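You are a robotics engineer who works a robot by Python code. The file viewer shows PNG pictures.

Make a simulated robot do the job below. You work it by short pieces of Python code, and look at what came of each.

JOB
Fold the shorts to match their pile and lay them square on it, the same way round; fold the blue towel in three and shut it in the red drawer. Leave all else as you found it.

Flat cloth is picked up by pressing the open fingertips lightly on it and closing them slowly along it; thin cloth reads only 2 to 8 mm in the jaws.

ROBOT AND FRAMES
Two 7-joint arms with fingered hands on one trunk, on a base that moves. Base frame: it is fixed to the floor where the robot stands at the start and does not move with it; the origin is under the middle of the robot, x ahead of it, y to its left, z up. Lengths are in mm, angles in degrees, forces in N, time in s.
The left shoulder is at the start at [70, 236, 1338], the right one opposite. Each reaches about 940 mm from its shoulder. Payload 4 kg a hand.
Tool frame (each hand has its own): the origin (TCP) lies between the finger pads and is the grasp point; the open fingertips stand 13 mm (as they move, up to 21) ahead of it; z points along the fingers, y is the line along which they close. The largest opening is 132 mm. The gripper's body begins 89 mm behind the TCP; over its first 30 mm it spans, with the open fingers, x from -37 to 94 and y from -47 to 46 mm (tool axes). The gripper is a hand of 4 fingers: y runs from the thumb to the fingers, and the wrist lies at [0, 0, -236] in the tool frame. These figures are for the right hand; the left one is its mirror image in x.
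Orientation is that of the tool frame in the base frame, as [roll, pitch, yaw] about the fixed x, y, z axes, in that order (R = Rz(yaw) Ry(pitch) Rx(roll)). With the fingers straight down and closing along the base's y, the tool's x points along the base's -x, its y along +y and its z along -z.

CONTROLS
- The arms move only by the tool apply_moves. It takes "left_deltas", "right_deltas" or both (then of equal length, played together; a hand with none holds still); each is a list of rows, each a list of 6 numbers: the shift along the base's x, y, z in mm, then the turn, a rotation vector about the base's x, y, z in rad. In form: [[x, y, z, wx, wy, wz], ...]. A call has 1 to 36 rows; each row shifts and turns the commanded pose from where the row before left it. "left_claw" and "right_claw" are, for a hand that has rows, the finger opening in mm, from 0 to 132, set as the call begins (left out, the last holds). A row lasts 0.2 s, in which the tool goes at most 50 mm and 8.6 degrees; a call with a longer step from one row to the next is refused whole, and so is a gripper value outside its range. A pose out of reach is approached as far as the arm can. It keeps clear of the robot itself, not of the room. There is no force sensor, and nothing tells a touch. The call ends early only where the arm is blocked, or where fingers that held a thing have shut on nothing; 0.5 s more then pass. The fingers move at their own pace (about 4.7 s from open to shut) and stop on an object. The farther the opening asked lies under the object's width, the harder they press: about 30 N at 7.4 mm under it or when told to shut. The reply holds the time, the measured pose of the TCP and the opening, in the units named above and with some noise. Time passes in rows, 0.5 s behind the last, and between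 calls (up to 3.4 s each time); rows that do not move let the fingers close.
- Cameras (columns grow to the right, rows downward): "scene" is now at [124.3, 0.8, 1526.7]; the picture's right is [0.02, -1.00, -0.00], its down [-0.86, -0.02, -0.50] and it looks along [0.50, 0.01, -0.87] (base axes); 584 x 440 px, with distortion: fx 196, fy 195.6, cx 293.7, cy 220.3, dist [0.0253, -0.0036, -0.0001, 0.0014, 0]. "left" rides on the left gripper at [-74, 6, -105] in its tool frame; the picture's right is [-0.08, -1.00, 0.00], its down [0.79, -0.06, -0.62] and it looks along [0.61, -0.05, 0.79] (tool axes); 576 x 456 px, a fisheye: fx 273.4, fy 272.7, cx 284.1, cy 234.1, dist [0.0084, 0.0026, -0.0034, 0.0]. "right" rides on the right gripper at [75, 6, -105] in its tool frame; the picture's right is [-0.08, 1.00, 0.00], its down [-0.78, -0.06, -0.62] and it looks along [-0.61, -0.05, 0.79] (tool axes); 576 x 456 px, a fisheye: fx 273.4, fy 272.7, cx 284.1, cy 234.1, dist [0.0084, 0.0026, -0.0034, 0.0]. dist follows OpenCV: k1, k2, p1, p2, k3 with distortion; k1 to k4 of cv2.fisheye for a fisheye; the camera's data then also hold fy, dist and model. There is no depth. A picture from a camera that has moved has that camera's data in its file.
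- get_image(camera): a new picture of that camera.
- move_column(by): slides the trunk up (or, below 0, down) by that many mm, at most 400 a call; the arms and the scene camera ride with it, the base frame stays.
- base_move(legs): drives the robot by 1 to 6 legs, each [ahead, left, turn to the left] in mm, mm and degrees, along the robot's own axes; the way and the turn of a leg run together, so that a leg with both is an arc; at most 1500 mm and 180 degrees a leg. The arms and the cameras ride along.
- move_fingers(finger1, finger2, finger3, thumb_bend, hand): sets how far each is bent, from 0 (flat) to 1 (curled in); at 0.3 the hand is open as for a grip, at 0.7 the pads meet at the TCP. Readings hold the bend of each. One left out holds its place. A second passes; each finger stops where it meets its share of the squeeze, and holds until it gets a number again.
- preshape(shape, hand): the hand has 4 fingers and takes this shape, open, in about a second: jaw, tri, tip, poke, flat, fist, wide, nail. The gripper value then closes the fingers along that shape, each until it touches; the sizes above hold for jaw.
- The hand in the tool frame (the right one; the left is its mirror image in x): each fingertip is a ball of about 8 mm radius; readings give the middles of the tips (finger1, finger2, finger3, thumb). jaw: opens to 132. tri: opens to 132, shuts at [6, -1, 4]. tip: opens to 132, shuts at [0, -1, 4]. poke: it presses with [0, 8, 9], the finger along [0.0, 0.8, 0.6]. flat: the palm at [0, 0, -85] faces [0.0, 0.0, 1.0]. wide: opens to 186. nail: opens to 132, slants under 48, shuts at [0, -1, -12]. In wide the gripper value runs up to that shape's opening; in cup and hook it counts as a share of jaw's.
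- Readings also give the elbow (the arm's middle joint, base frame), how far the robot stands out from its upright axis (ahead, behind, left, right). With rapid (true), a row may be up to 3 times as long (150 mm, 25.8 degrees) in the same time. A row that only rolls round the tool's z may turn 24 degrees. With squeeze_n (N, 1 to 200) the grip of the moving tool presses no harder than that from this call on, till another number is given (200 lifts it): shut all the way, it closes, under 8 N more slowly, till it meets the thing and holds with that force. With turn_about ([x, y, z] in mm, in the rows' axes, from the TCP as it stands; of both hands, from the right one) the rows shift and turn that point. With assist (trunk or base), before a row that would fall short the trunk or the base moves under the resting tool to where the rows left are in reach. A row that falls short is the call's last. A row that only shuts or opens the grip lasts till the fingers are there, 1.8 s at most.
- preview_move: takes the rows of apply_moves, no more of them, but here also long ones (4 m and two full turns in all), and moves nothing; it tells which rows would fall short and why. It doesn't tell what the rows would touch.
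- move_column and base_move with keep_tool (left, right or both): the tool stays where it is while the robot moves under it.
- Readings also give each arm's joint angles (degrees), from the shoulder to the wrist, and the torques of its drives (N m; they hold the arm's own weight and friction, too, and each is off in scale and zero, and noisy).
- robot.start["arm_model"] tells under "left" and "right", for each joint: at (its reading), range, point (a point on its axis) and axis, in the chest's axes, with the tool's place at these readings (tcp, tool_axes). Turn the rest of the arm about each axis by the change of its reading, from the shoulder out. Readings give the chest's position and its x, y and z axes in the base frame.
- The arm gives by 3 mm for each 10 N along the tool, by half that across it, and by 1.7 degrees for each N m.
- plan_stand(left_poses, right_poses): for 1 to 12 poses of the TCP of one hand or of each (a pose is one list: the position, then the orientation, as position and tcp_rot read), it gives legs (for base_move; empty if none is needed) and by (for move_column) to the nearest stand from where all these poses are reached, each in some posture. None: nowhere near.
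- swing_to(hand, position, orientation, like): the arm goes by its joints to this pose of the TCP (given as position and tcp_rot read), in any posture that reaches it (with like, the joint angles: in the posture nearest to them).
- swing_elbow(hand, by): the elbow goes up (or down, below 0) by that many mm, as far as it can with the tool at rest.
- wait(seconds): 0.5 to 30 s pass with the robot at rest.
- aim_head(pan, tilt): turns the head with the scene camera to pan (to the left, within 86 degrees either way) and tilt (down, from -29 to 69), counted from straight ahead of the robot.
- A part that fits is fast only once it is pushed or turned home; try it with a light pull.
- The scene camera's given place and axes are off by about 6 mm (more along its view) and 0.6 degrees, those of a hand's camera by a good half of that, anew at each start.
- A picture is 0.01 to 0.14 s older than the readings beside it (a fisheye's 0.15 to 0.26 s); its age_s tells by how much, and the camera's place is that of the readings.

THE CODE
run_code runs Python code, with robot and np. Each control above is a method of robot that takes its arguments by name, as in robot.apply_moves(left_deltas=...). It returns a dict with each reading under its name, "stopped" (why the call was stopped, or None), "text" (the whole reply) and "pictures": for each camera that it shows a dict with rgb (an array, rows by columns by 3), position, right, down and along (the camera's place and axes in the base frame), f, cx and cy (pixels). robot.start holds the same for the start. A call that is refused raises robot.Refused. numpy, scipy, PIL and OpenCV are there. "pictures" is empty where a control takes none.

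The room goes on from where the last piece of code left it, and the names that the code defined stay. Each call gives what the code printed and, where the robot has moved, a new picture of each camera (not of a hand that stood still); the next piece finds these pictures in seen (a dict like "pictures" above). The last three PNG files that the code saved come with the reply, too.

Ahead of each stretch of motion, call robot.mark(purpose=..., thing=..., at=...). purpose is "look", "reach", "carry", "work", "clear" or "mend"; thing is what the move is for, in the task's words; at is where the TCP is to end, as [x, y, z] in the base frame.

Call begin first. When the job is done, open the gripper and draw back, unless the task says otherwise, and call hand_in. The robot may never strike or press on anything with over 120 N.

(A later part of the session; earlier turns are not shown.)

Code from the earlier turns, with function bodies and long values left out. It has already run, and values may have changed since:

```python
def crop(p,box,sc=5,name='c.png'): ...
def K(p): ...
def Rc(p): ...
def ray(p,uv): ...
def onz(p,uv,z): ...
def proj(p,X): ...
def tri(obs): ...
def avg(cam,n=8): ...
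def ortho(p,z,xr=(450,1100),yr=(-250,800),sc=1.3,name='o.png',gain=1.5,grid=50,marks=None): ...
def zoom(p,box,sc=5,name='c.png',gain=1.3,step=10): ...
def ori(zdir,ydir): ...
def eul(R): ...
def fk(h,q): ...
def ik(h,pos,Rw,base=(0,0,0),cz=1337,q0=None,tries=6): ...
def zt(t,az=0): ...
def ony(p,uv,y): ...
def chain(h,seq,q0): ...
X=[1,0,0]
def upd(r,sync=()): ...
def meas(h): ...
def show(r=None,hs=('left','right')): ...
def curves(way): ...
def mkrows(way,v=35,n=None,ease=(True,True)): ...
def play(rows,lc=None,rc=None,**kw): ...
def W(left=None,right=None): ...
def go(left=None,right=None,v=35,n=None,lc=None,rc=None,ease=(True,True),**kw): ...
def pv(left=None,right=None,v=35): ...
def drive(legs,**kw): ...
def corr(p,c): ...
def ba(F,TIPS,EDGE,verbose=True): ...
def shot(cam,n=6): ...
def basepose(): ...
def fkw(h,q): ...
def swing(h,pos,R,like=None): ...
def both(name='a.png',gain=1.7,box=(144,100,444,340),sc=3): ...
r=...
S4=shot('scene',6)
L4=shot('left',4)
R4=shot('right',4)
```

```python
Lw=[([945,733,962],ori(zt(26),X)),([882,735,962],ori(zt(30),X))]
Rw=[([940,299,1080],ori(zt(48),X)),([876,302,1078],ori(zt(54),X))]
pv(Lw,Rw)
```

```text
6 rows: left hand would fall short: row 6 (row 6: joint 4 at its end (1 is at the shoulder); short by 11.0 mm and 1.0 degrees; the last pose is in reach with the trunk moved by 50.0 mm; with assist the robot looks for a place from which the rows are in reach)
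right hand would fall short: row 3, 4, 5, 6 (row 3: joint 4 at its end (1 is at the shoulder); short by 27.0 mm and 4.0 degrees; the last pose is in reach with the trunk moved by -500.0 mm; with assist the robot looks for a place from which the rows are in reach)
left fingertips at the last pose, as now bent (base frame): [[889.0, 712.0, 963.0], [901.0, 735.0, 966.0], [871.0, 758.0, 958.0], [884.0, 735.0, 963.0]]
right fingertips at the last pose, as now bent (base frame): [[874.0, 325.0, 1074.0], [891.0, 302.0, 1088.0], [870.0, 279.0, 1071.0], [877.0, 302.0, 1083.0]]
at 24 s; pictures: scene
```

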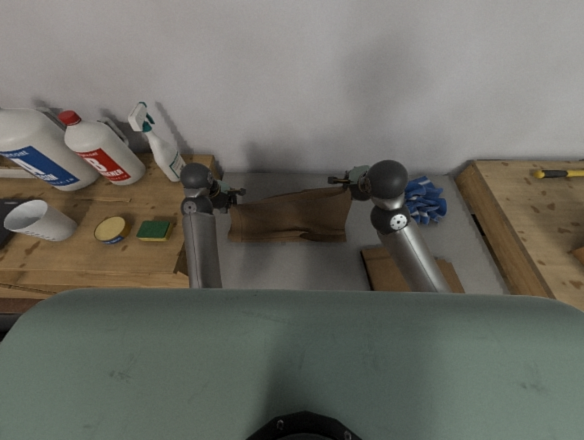

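```python
robot.mark(purpose='mend',thing='shorts',at=[885,735,962])
r=drive([[-135,0,0]]);show()
r=go(left=[([884,735,962],ori(zt(22),X))],right=[([878,300,1078],ori(zt(42),X))],v=18);show()
S5=shot('scene',6);zoom(S5,(205,140,375,245),8,'a.png',2.0)
```

```text
t 26.4 stopped None base [352.5, 464.2, -0.1] chest 1337.8
left [886.6 729.9 925.3] cmd [886.6 729.9 925.3] z [0.31, 0.0, -0.95] y [0.95, -0.01, 0.31] open 0.0 q [6.0, -4.0, 9.0, 115.0, -10.0, -103.0, -1.0] tips [[-23.0, 7.0, 3.0], [0.0, 19.0, 6.0], [24.0, -12.0, -2.0], [-0.0, 2.0, -0.0]]
right [ 879.3  295.2 1044.6] cmd [ 879.3  295.2 1044.6] z [0.61, -0.01, -0.79] y [0.79, -0.01, 0.61] open 0.0 q [10.0, 20.0, -26.0, 134.0, 18.0, -101.0, 16.0] tips [[24.0, -4.0, 2.0], [0.0, 18.0, 6.0], [-23.0, -9.0, -1.0], [0.0, 4.0, -2.0]]
t 27.7 stopped None base [352.6, 464.2, -0.1] chest 1337.8
left [884.7 734.9 961.3] cmd [884. 735. 962.] z [0.37, 0.0, -0.93] y [0.93, 0.0, 0.37] open 0.0 q [6.0, -5.0, 10.0, 121.0, -10.0, -104.0, -2.0] tips [[-23.0, 7.0, 3.0], [-0.0, 20.0, 6.0], [24.0, -12.0, -2.0], [-0.0, 2.0, -0.0]]
right [ 878.3  300.  1078. ] cmd [ 878.  300. 1078.] z [0.67, 0.0, -0.75] y [0.75, -0.0, 0.67] open 0.0 q [12.0, 22.0, -28.0, 138.0, 16.0, -102.0, 19.0] tips [[24.0, -4.0, 2.0], [0.0, 18.0, 6.0], [-23.0, -9.0, -1.0], [0.0, 4.0, -2.0]]
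at 28 s; pictures: scene, right, left, a.png
```

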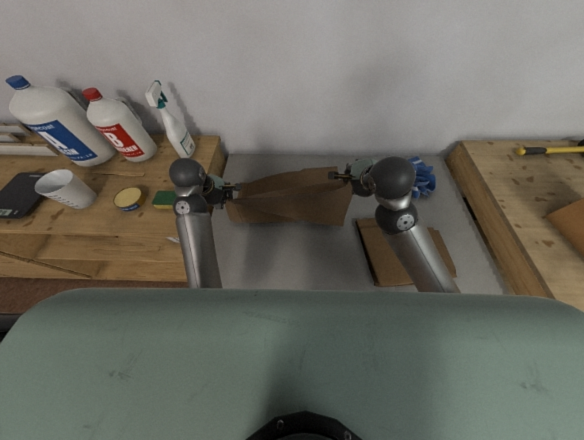

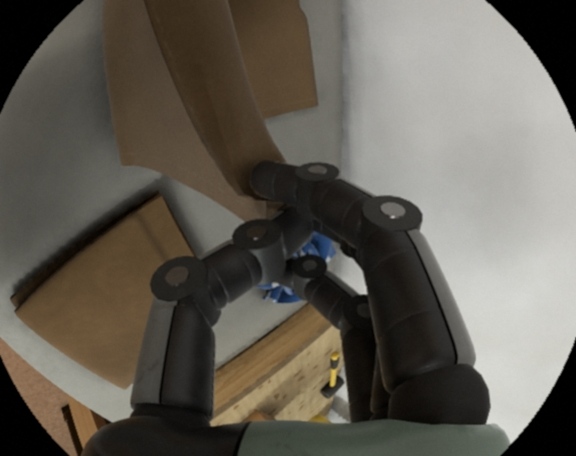

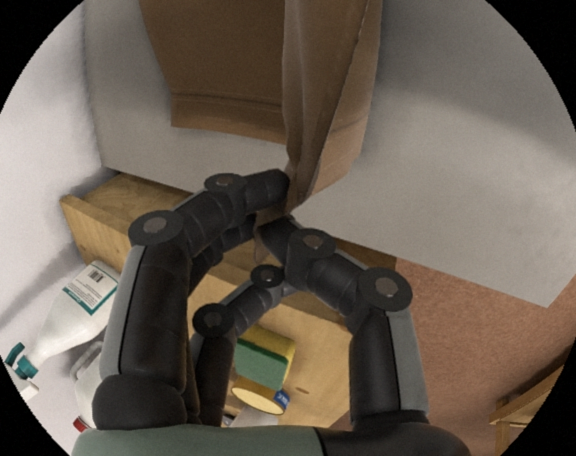

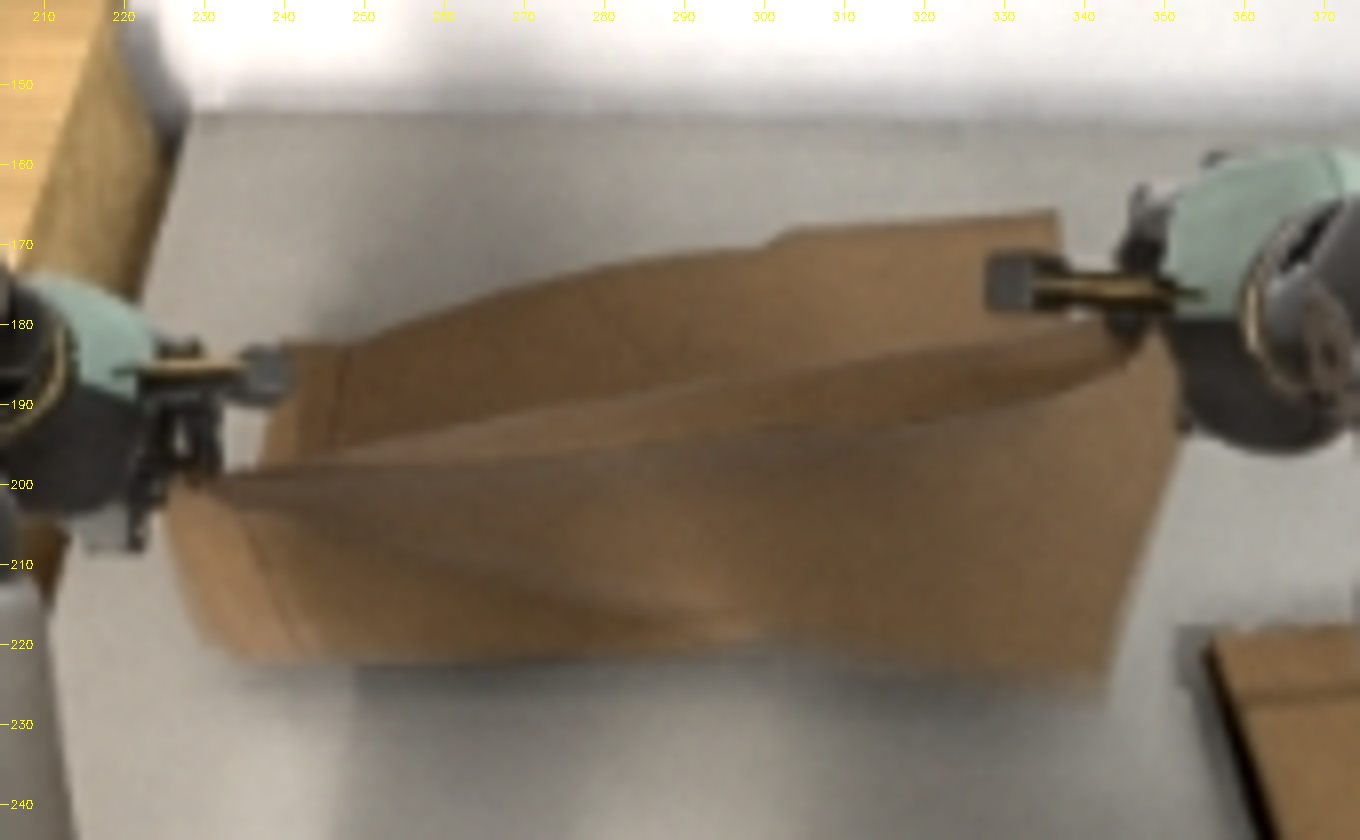

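```python
robot.mark(purpose='work',thing='shorts',at=[1070,733,822])
r=go(left=[([935,734,922],ori(zt(18),X)),([995,733,872],ori(zt(10),X))],right=[([965,299,1005],ori(zt(34),X)),([1062,298,918],ori(zt(22),X))],v=28);show()
r=drive([[140,0,0]],keep_tool='both');show()
S6=shot('scene',6);ortho(S6,806,(800,1300),(200,860),2,'a.png',1.9)
```

```text
t 31.8 stopped None base [352.6, 464.2, -0.1] chest 1337.9
left [995.8 733.1 871.5] cmd [995. 733. 872.] z [0.17, -0.0, -0.98] y [0.98, -0.0, 0.17] open 0.0 q [25.0, 1.0, 6.0, 81.0, -8.0, -96.0, 2.0] tips [[-23.0, 5.0, 3.0], [-0.0, 20.0, 6.0], [24.0, -12.0, -2.0], [-0.0, 2.0, -0.0]]
right [1062.7  298.1  917.6] cmd [1062.  298.  918.] z [0.37, 0.0, -0.93] y [0.93, 0.0, 0.37] open 0.0 q [30.0, -2.0, -10.0, 79.0, 13.0, -87.0, -3.0] tips [[22.0, -6.0, 0.0], [-0.0, 18.0, 7.0], [-23.0, -9.0, -1.0], [-0.0, 5.0, -2.0]]
t 35.3 stopped None base [497.3, 466.9, 0.0] chest 1337.7
left [998.9 732.9 872.5] cmd [998.9 732.9 872.5] z [0.17, -0.0, -0.98] y [0.98, -0.0, 0.17] open 0.0 q [3.0, -3.0, 9.0, 111.0, -9.0, -104.0, -1.0] tips [[-23.0, 5.0, 3.0], [-0.0, 20.0, 6.0], [24.0, -12.0, -2.0], [-0.0, 3.0, 0.0]]
right [1064.8  297.5  918. ] cmd [1064.8  297.5  918. ] z [0.37, 0.0, -0.93] y [0.93, 0.0, 0.37] open 0.0 q [10.0, 6.0, -18.0, 110.0, 16.0, -96.0, 2.0] tips [[22.0, -6.0, 0.0], [-0.0, 18.0, 7.0], [-23.0, -9.0, -1.0], [-0.0, 5.0, -2.0]]
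at 35 s; pictures: scene, right, left, a.png
```

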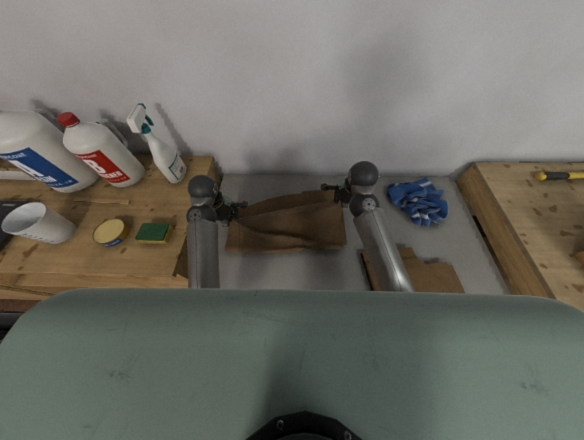

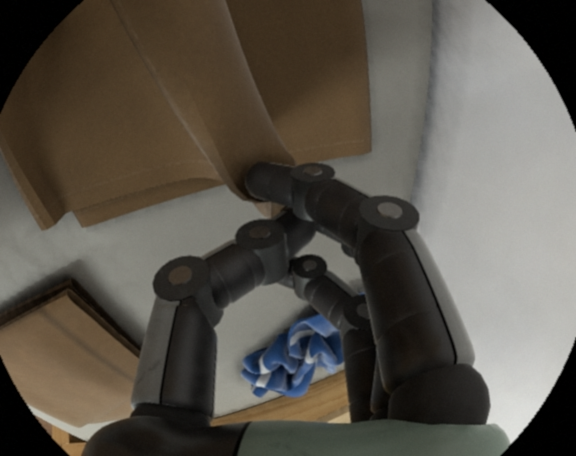

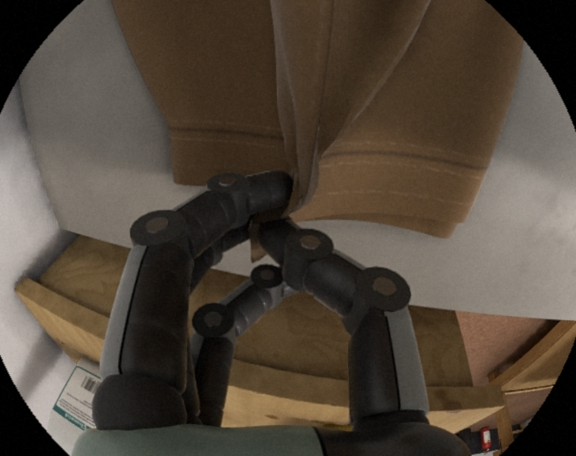

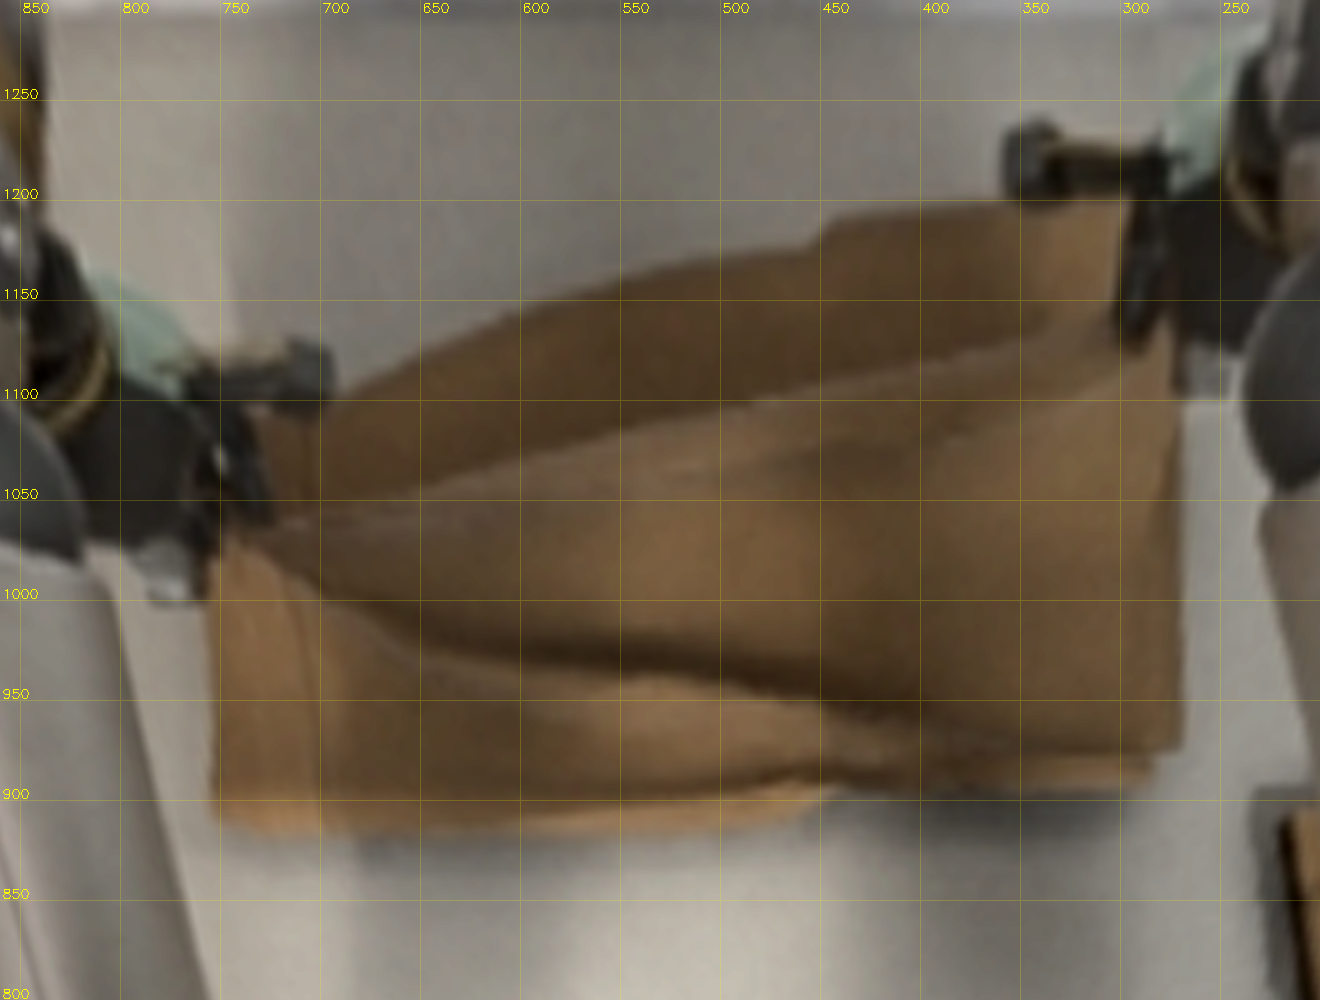

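```python
r=go(left=[([1045,733,840],ori(zt(2),X)),([1078,733,826],ori(zt(-8),X))],right=[([1135,295,858],ori(zt(10),X)),([1188,292,828],ori(zt(0),X))],v=22);show()
S7=shot('scene',6);ortho(S7,806,(800,1300),(200,860),2,'a.png',1.9);both('b.png',1.9,(104,0,504,340),2)
```

```text
t 37.5 stopped None base [497.1, 466.9, 0.0] chest 1337.8
left [1078.   732.2  826.2] cmd [1078.  733.  826.] z [-0.14, -0.0, -0.99] y [0.99, 0.0, -0.14] open 0.0 q [26.0, 1.0, 5.0, 72.0, -7.0, -106.0, 2.0] tips [[-22.0, 6.0, 3.0], [-0.0, 20.0, 6.0], [24.0, -12.0, -2.0], [-0.0, 3.0, 0.0]]
right [1188.2  293.8  827.7] cmd [1188.  292.  828.] z [-0.0, 0.0, -1.0] y [1.0, 0.0, -0.0] open 0.0 q [44.0, -5.0, -5.0, 44.0, 10.0, -88.0, -3.0] tips [[22.0, -6.0, 0.0], [0.0, 17.0, 8.0], [-23.0, -9.0, -1.0], [-0.0, 5.0, -2.0]]
at 37 s; pictures: scene, right, left, a.png, b.png
```

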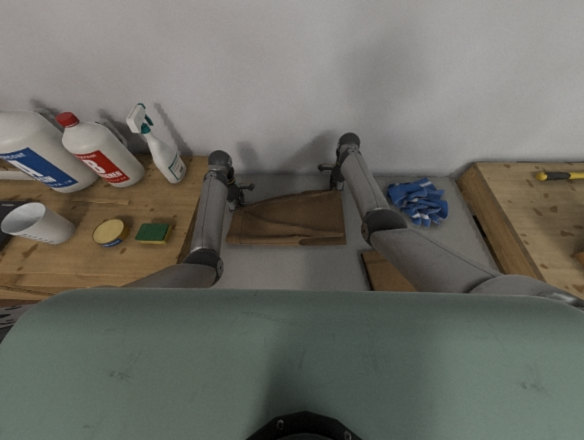

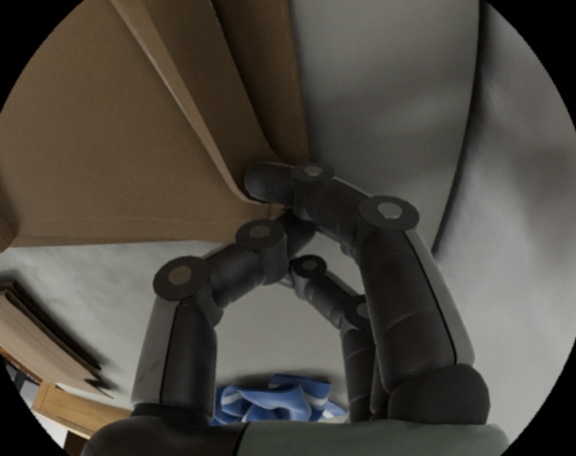

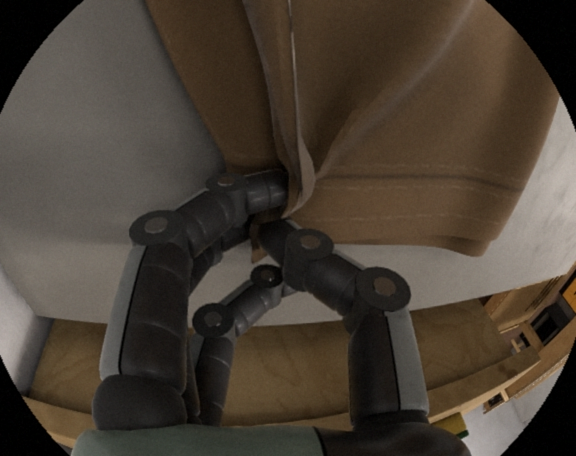

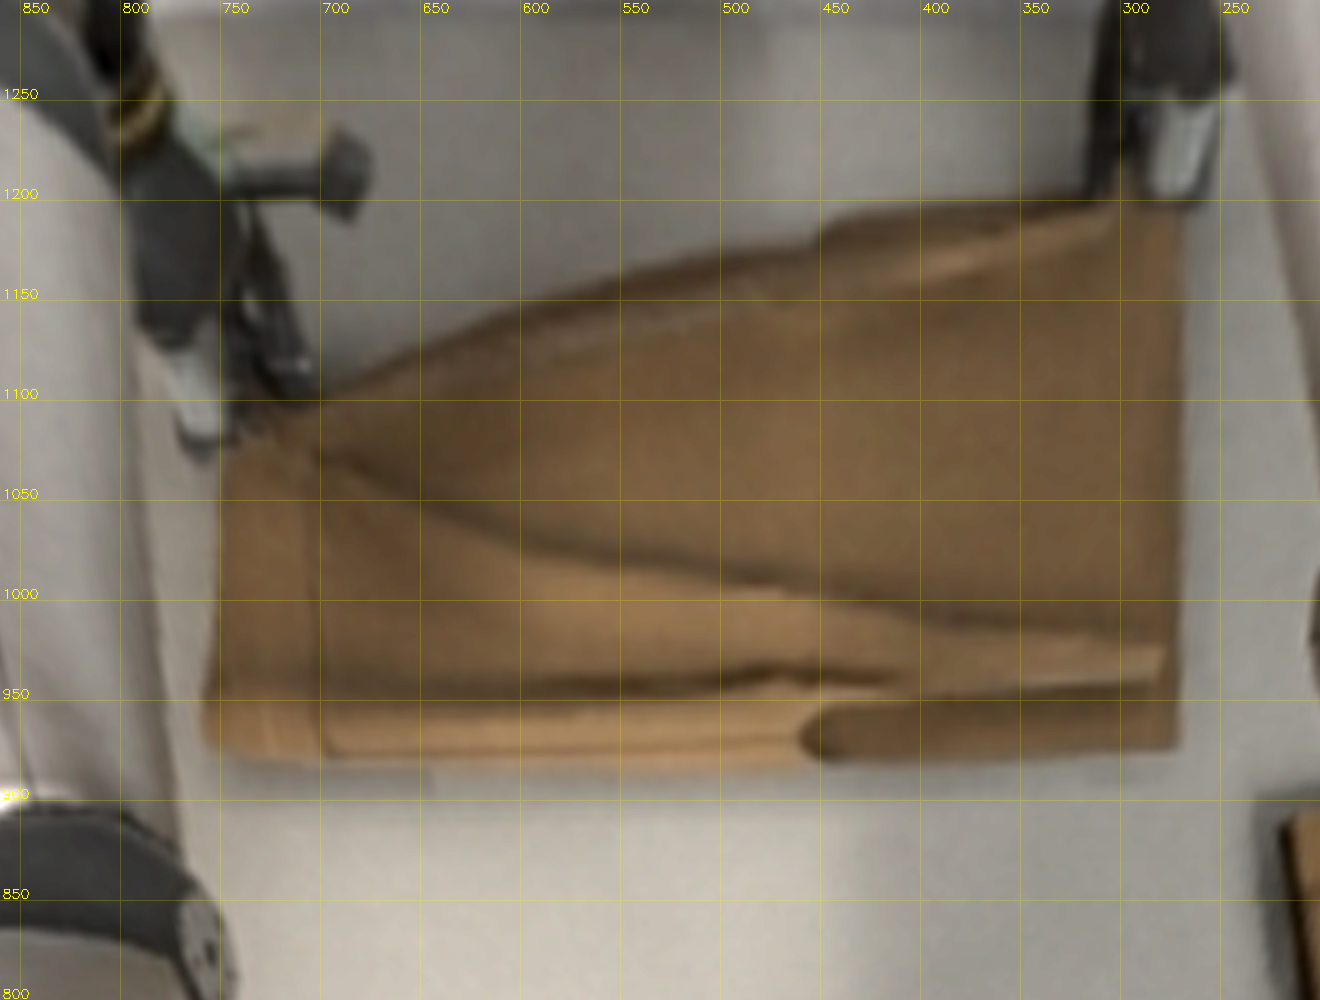

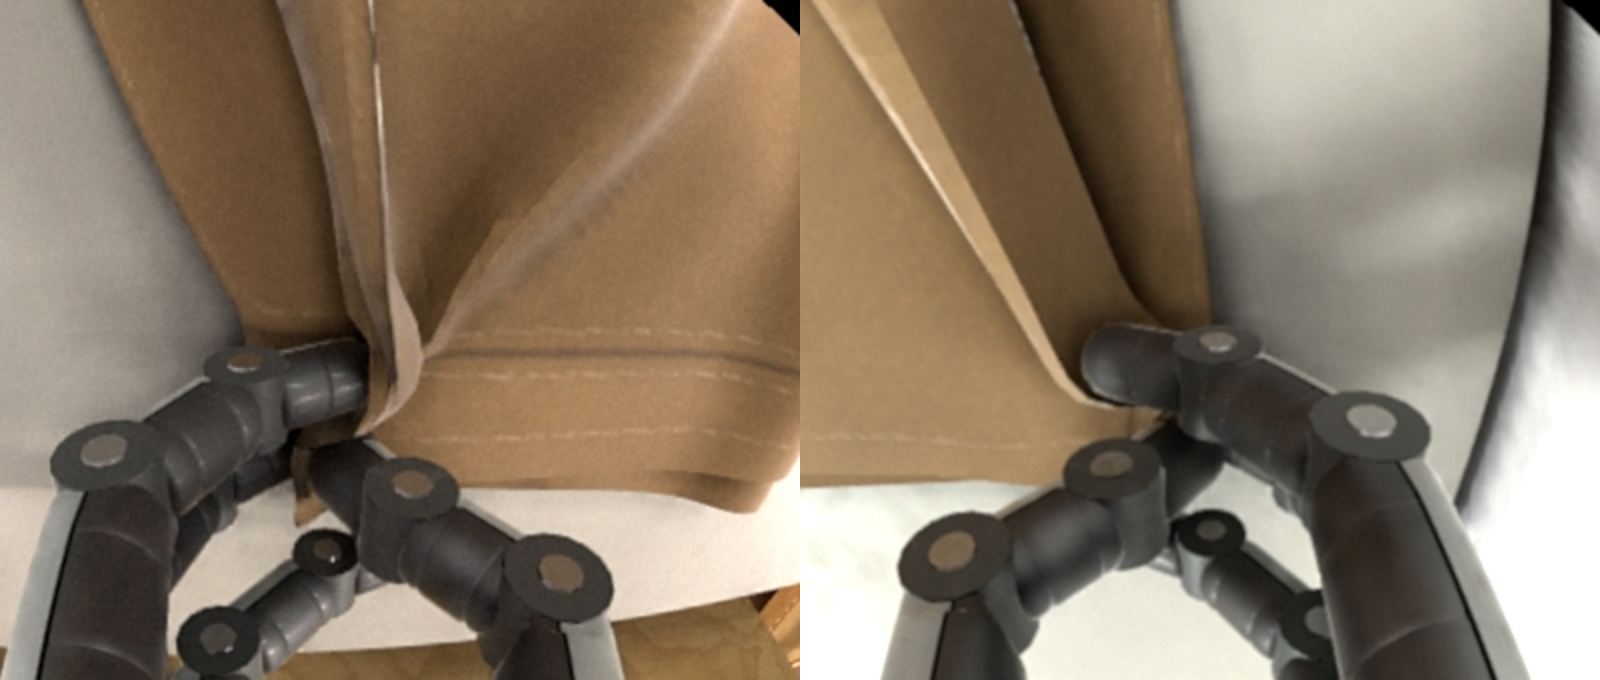

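```python
robot.mark(purpose='work',thing='shorts',at=[1052,735,823])
r=go(left=[([1052,735,823],None)],right=[([1160,292,824],None)],v=8);show()
S8=shot('scene',6);ortho(S8,806,(800,1300),(200,860),2,'a.png',1.9);both('b.png',1.9,(54,0,554,340),2)
```

```text
t 38.9 stopped None base [497.2, 466.9, 0.0] chest 1337.8
left [1053.7  734.1  823.7] cmd [1052.  735.  823.] z [-0.13, -0.0, -0.99] y [0.99, 0.0, -0.13] open 0.0 q [22.0, 1.0, 6.0, 79.0, -7.0, -108.0, 2.0] tips [[-22.0, 6.0, 3.0], [-0.0, 20.0, 6.0], [24.0, -12.0, -2.0], [-0.0, 3.0, 0.0]]
right [1160.3  293.9  823.8] cmd [1160.  292.  824.] z [0.0, 0.0, -1.0] y [1.0, 0.0, 0.0] open 0.0 q [37.0, -4.0, -6.0, 56.0, 11.0, -92.0, -3.0] tips [[22.0, -6.0, 0.0], [0.0, 17.0, 8.0], [-23.0, -9.0, -1.0], [-0.0, 5.0, -2.0]]
at 39 s; pictures: scene, right, left, a.png, b.png
```

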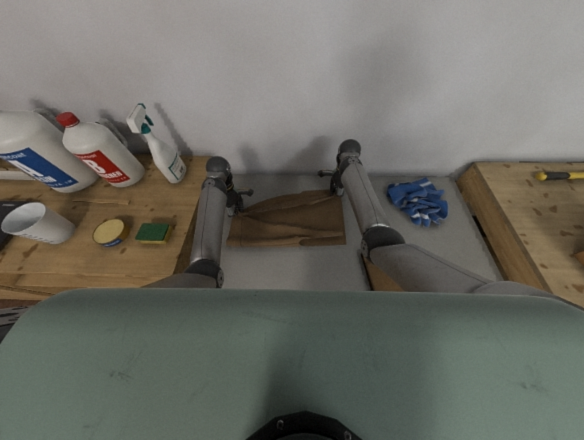

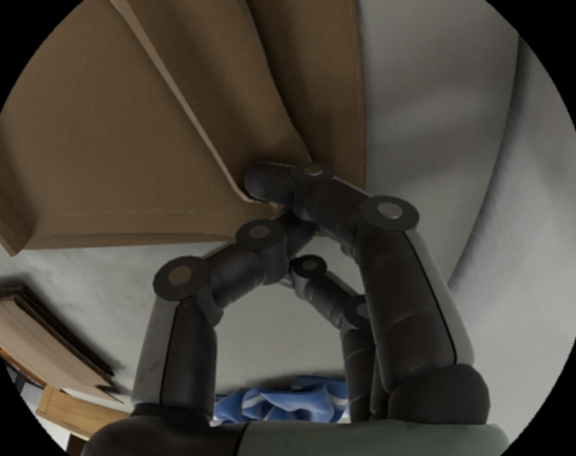

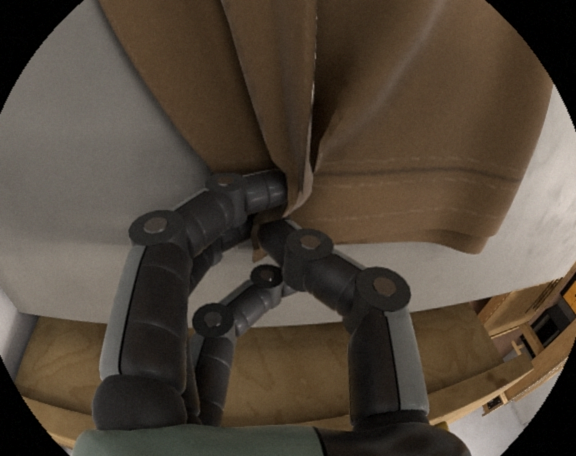

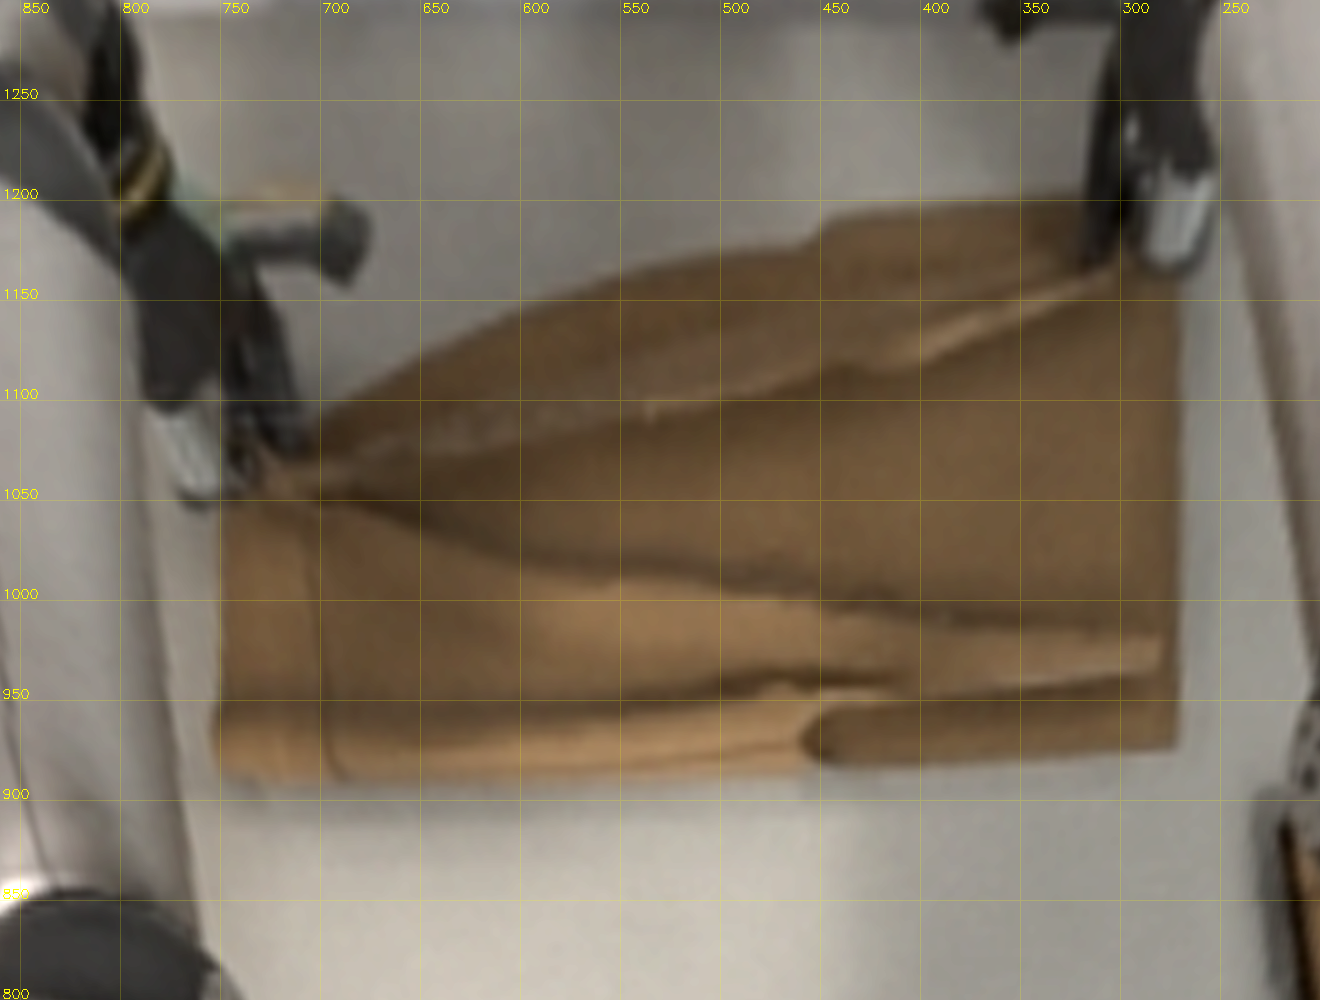

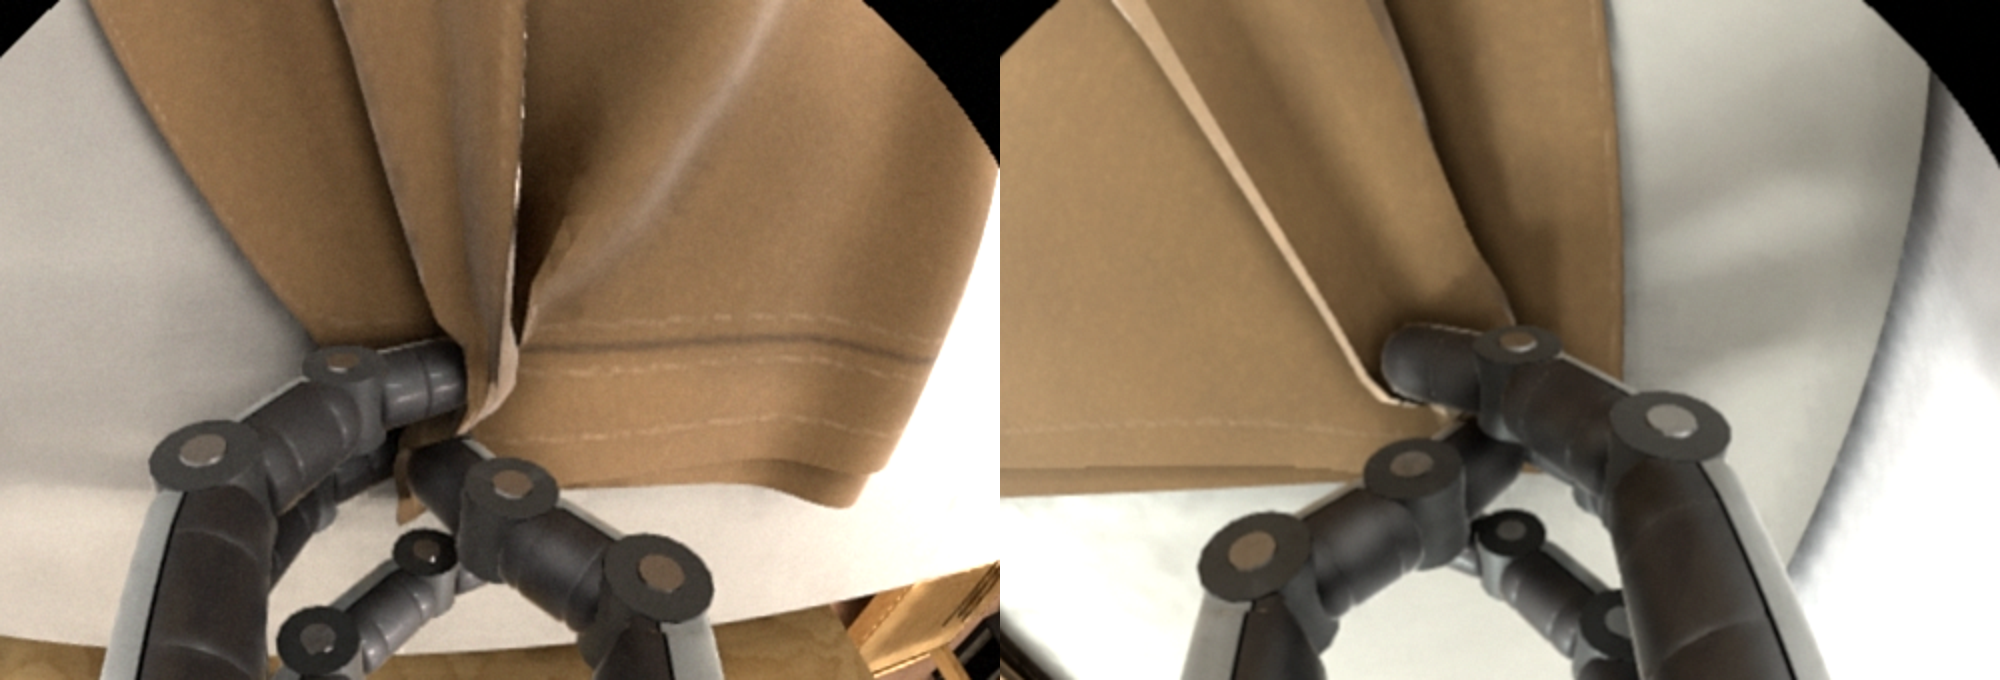

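```python
robot.mark(purpose='clear',thing='shorts',at=[1085,735,890])
r=go(left=[([1062,735,826],None)],right=[([1174,292,827],None)],n=5,lc=60,rc=60)
r=go(left=[([1085,735,850],ori(zt(0),X)),([1085,735,895],ori(zt(8),X))],right=[([1198,294,852],ori(zt(6),X)),([1196,296,900],ori(zt(15),X))],v=20);show()
S9=shot('scene',8);ortho(S9,808,(800,1300),(200,860),2,'a.png',1.9)
```

```text
t 42.6 stopped None base [497.1, 466.9, 0.0] chest 1337.8
left [1084.7  735.   894.8] cmd [1085.  735.  895.] z [0.14, 0.0, -0.99] y [0.99, 0.0, 0.14] open 60.2 q [19.0, -0.0, 7.0, 95.0, -7.0, -105.0, 1.0] tips [[-23.0, 38.0, 5.0], [0.0, 38.0, 6.0], [23.0, 38.0, 5.0], [0.0, -40.0, 4.0]]
right [1195.3  296.7  900.5] cmd [1196.  296.  900.] z [0.26, 0.0, -0.97] y [0.97, 0.0, 0.26] open 59.5 q [33.0, -3.0, -9.0, 73.0, 12.0, -91.0, -3.0] tips [[23.0, 37.0, 5.0], [1.0, 38.0, 6.0], [-24.0, 37.0, 5.0], [-1.0, -40.0, 3.0]]
at 43 s; pictures: scene, right, left, a.png
```

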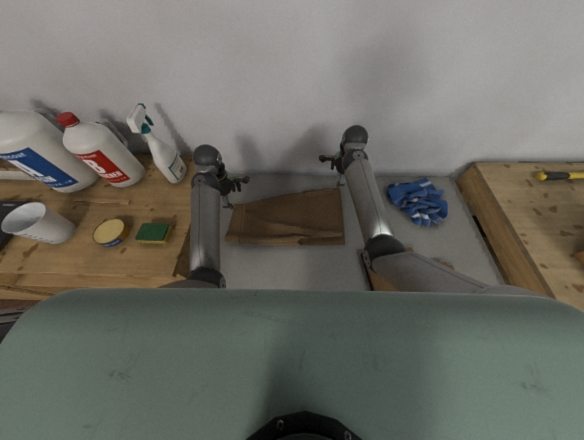

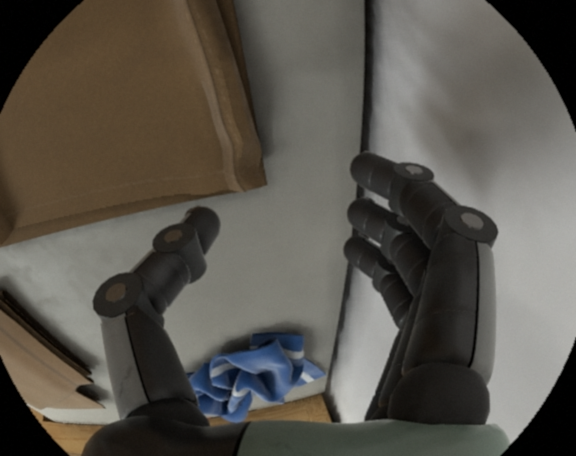

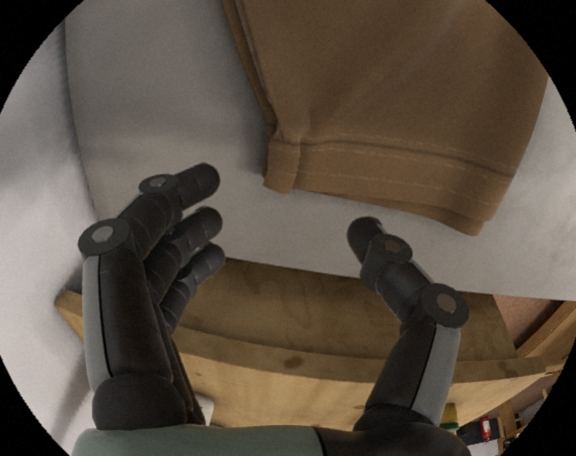

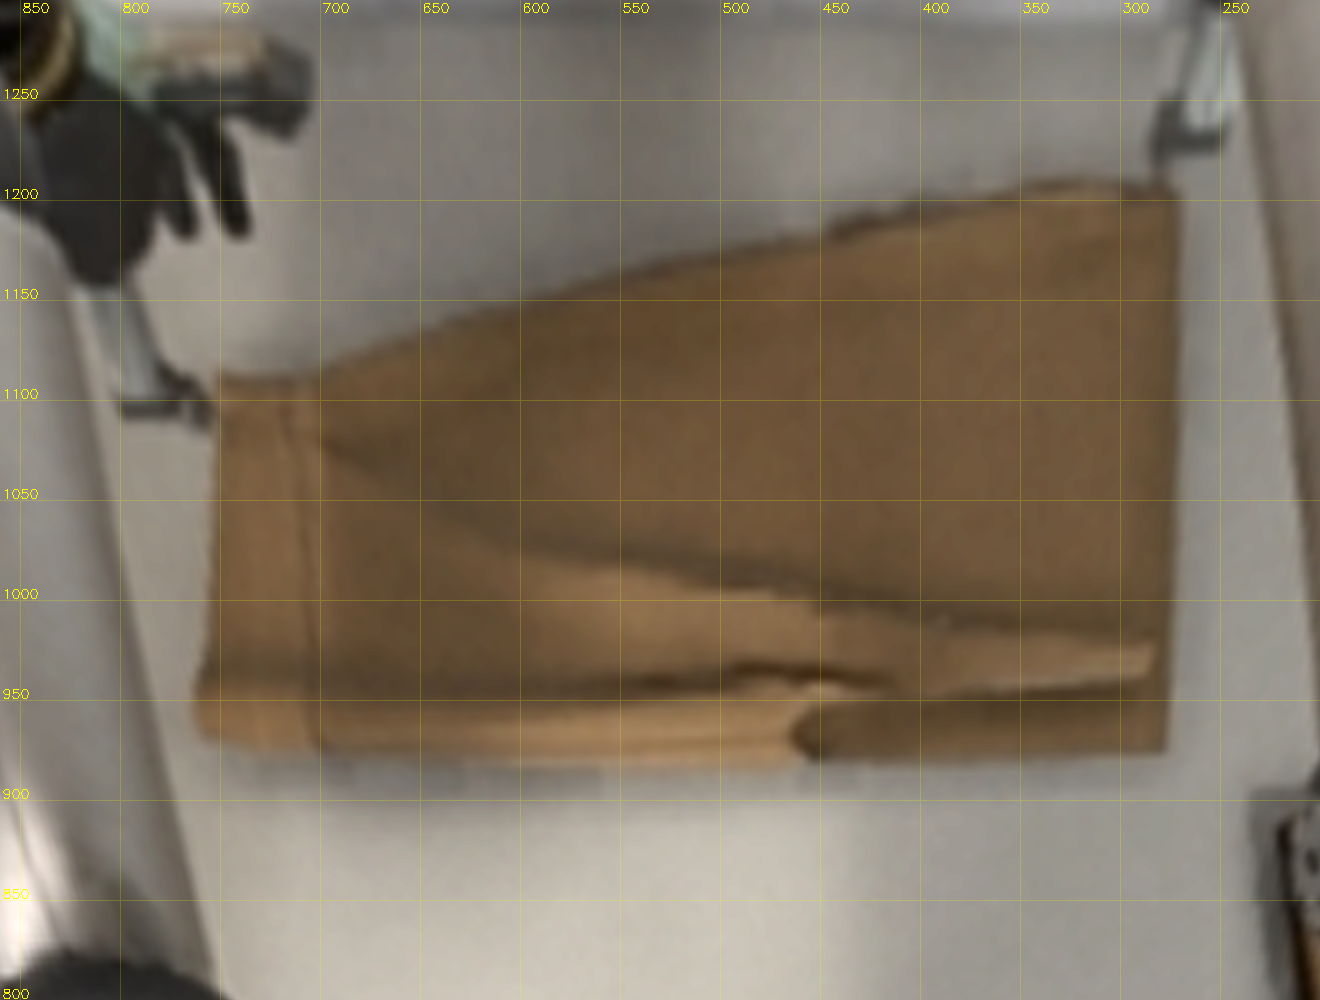

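```python
L9=shot('left',6);R9=shot('right',6)
zoom(L9,(200,0,560,250),4,'a.png',2.0,20);zoom(R9,(0,0,300,260),4,'b.png',2.0,20);zoom(S9,(215,175,355,255),10,'c.png',2.2)
```

```text
at 43 s; pictures: a.png, b.png, c.png
```

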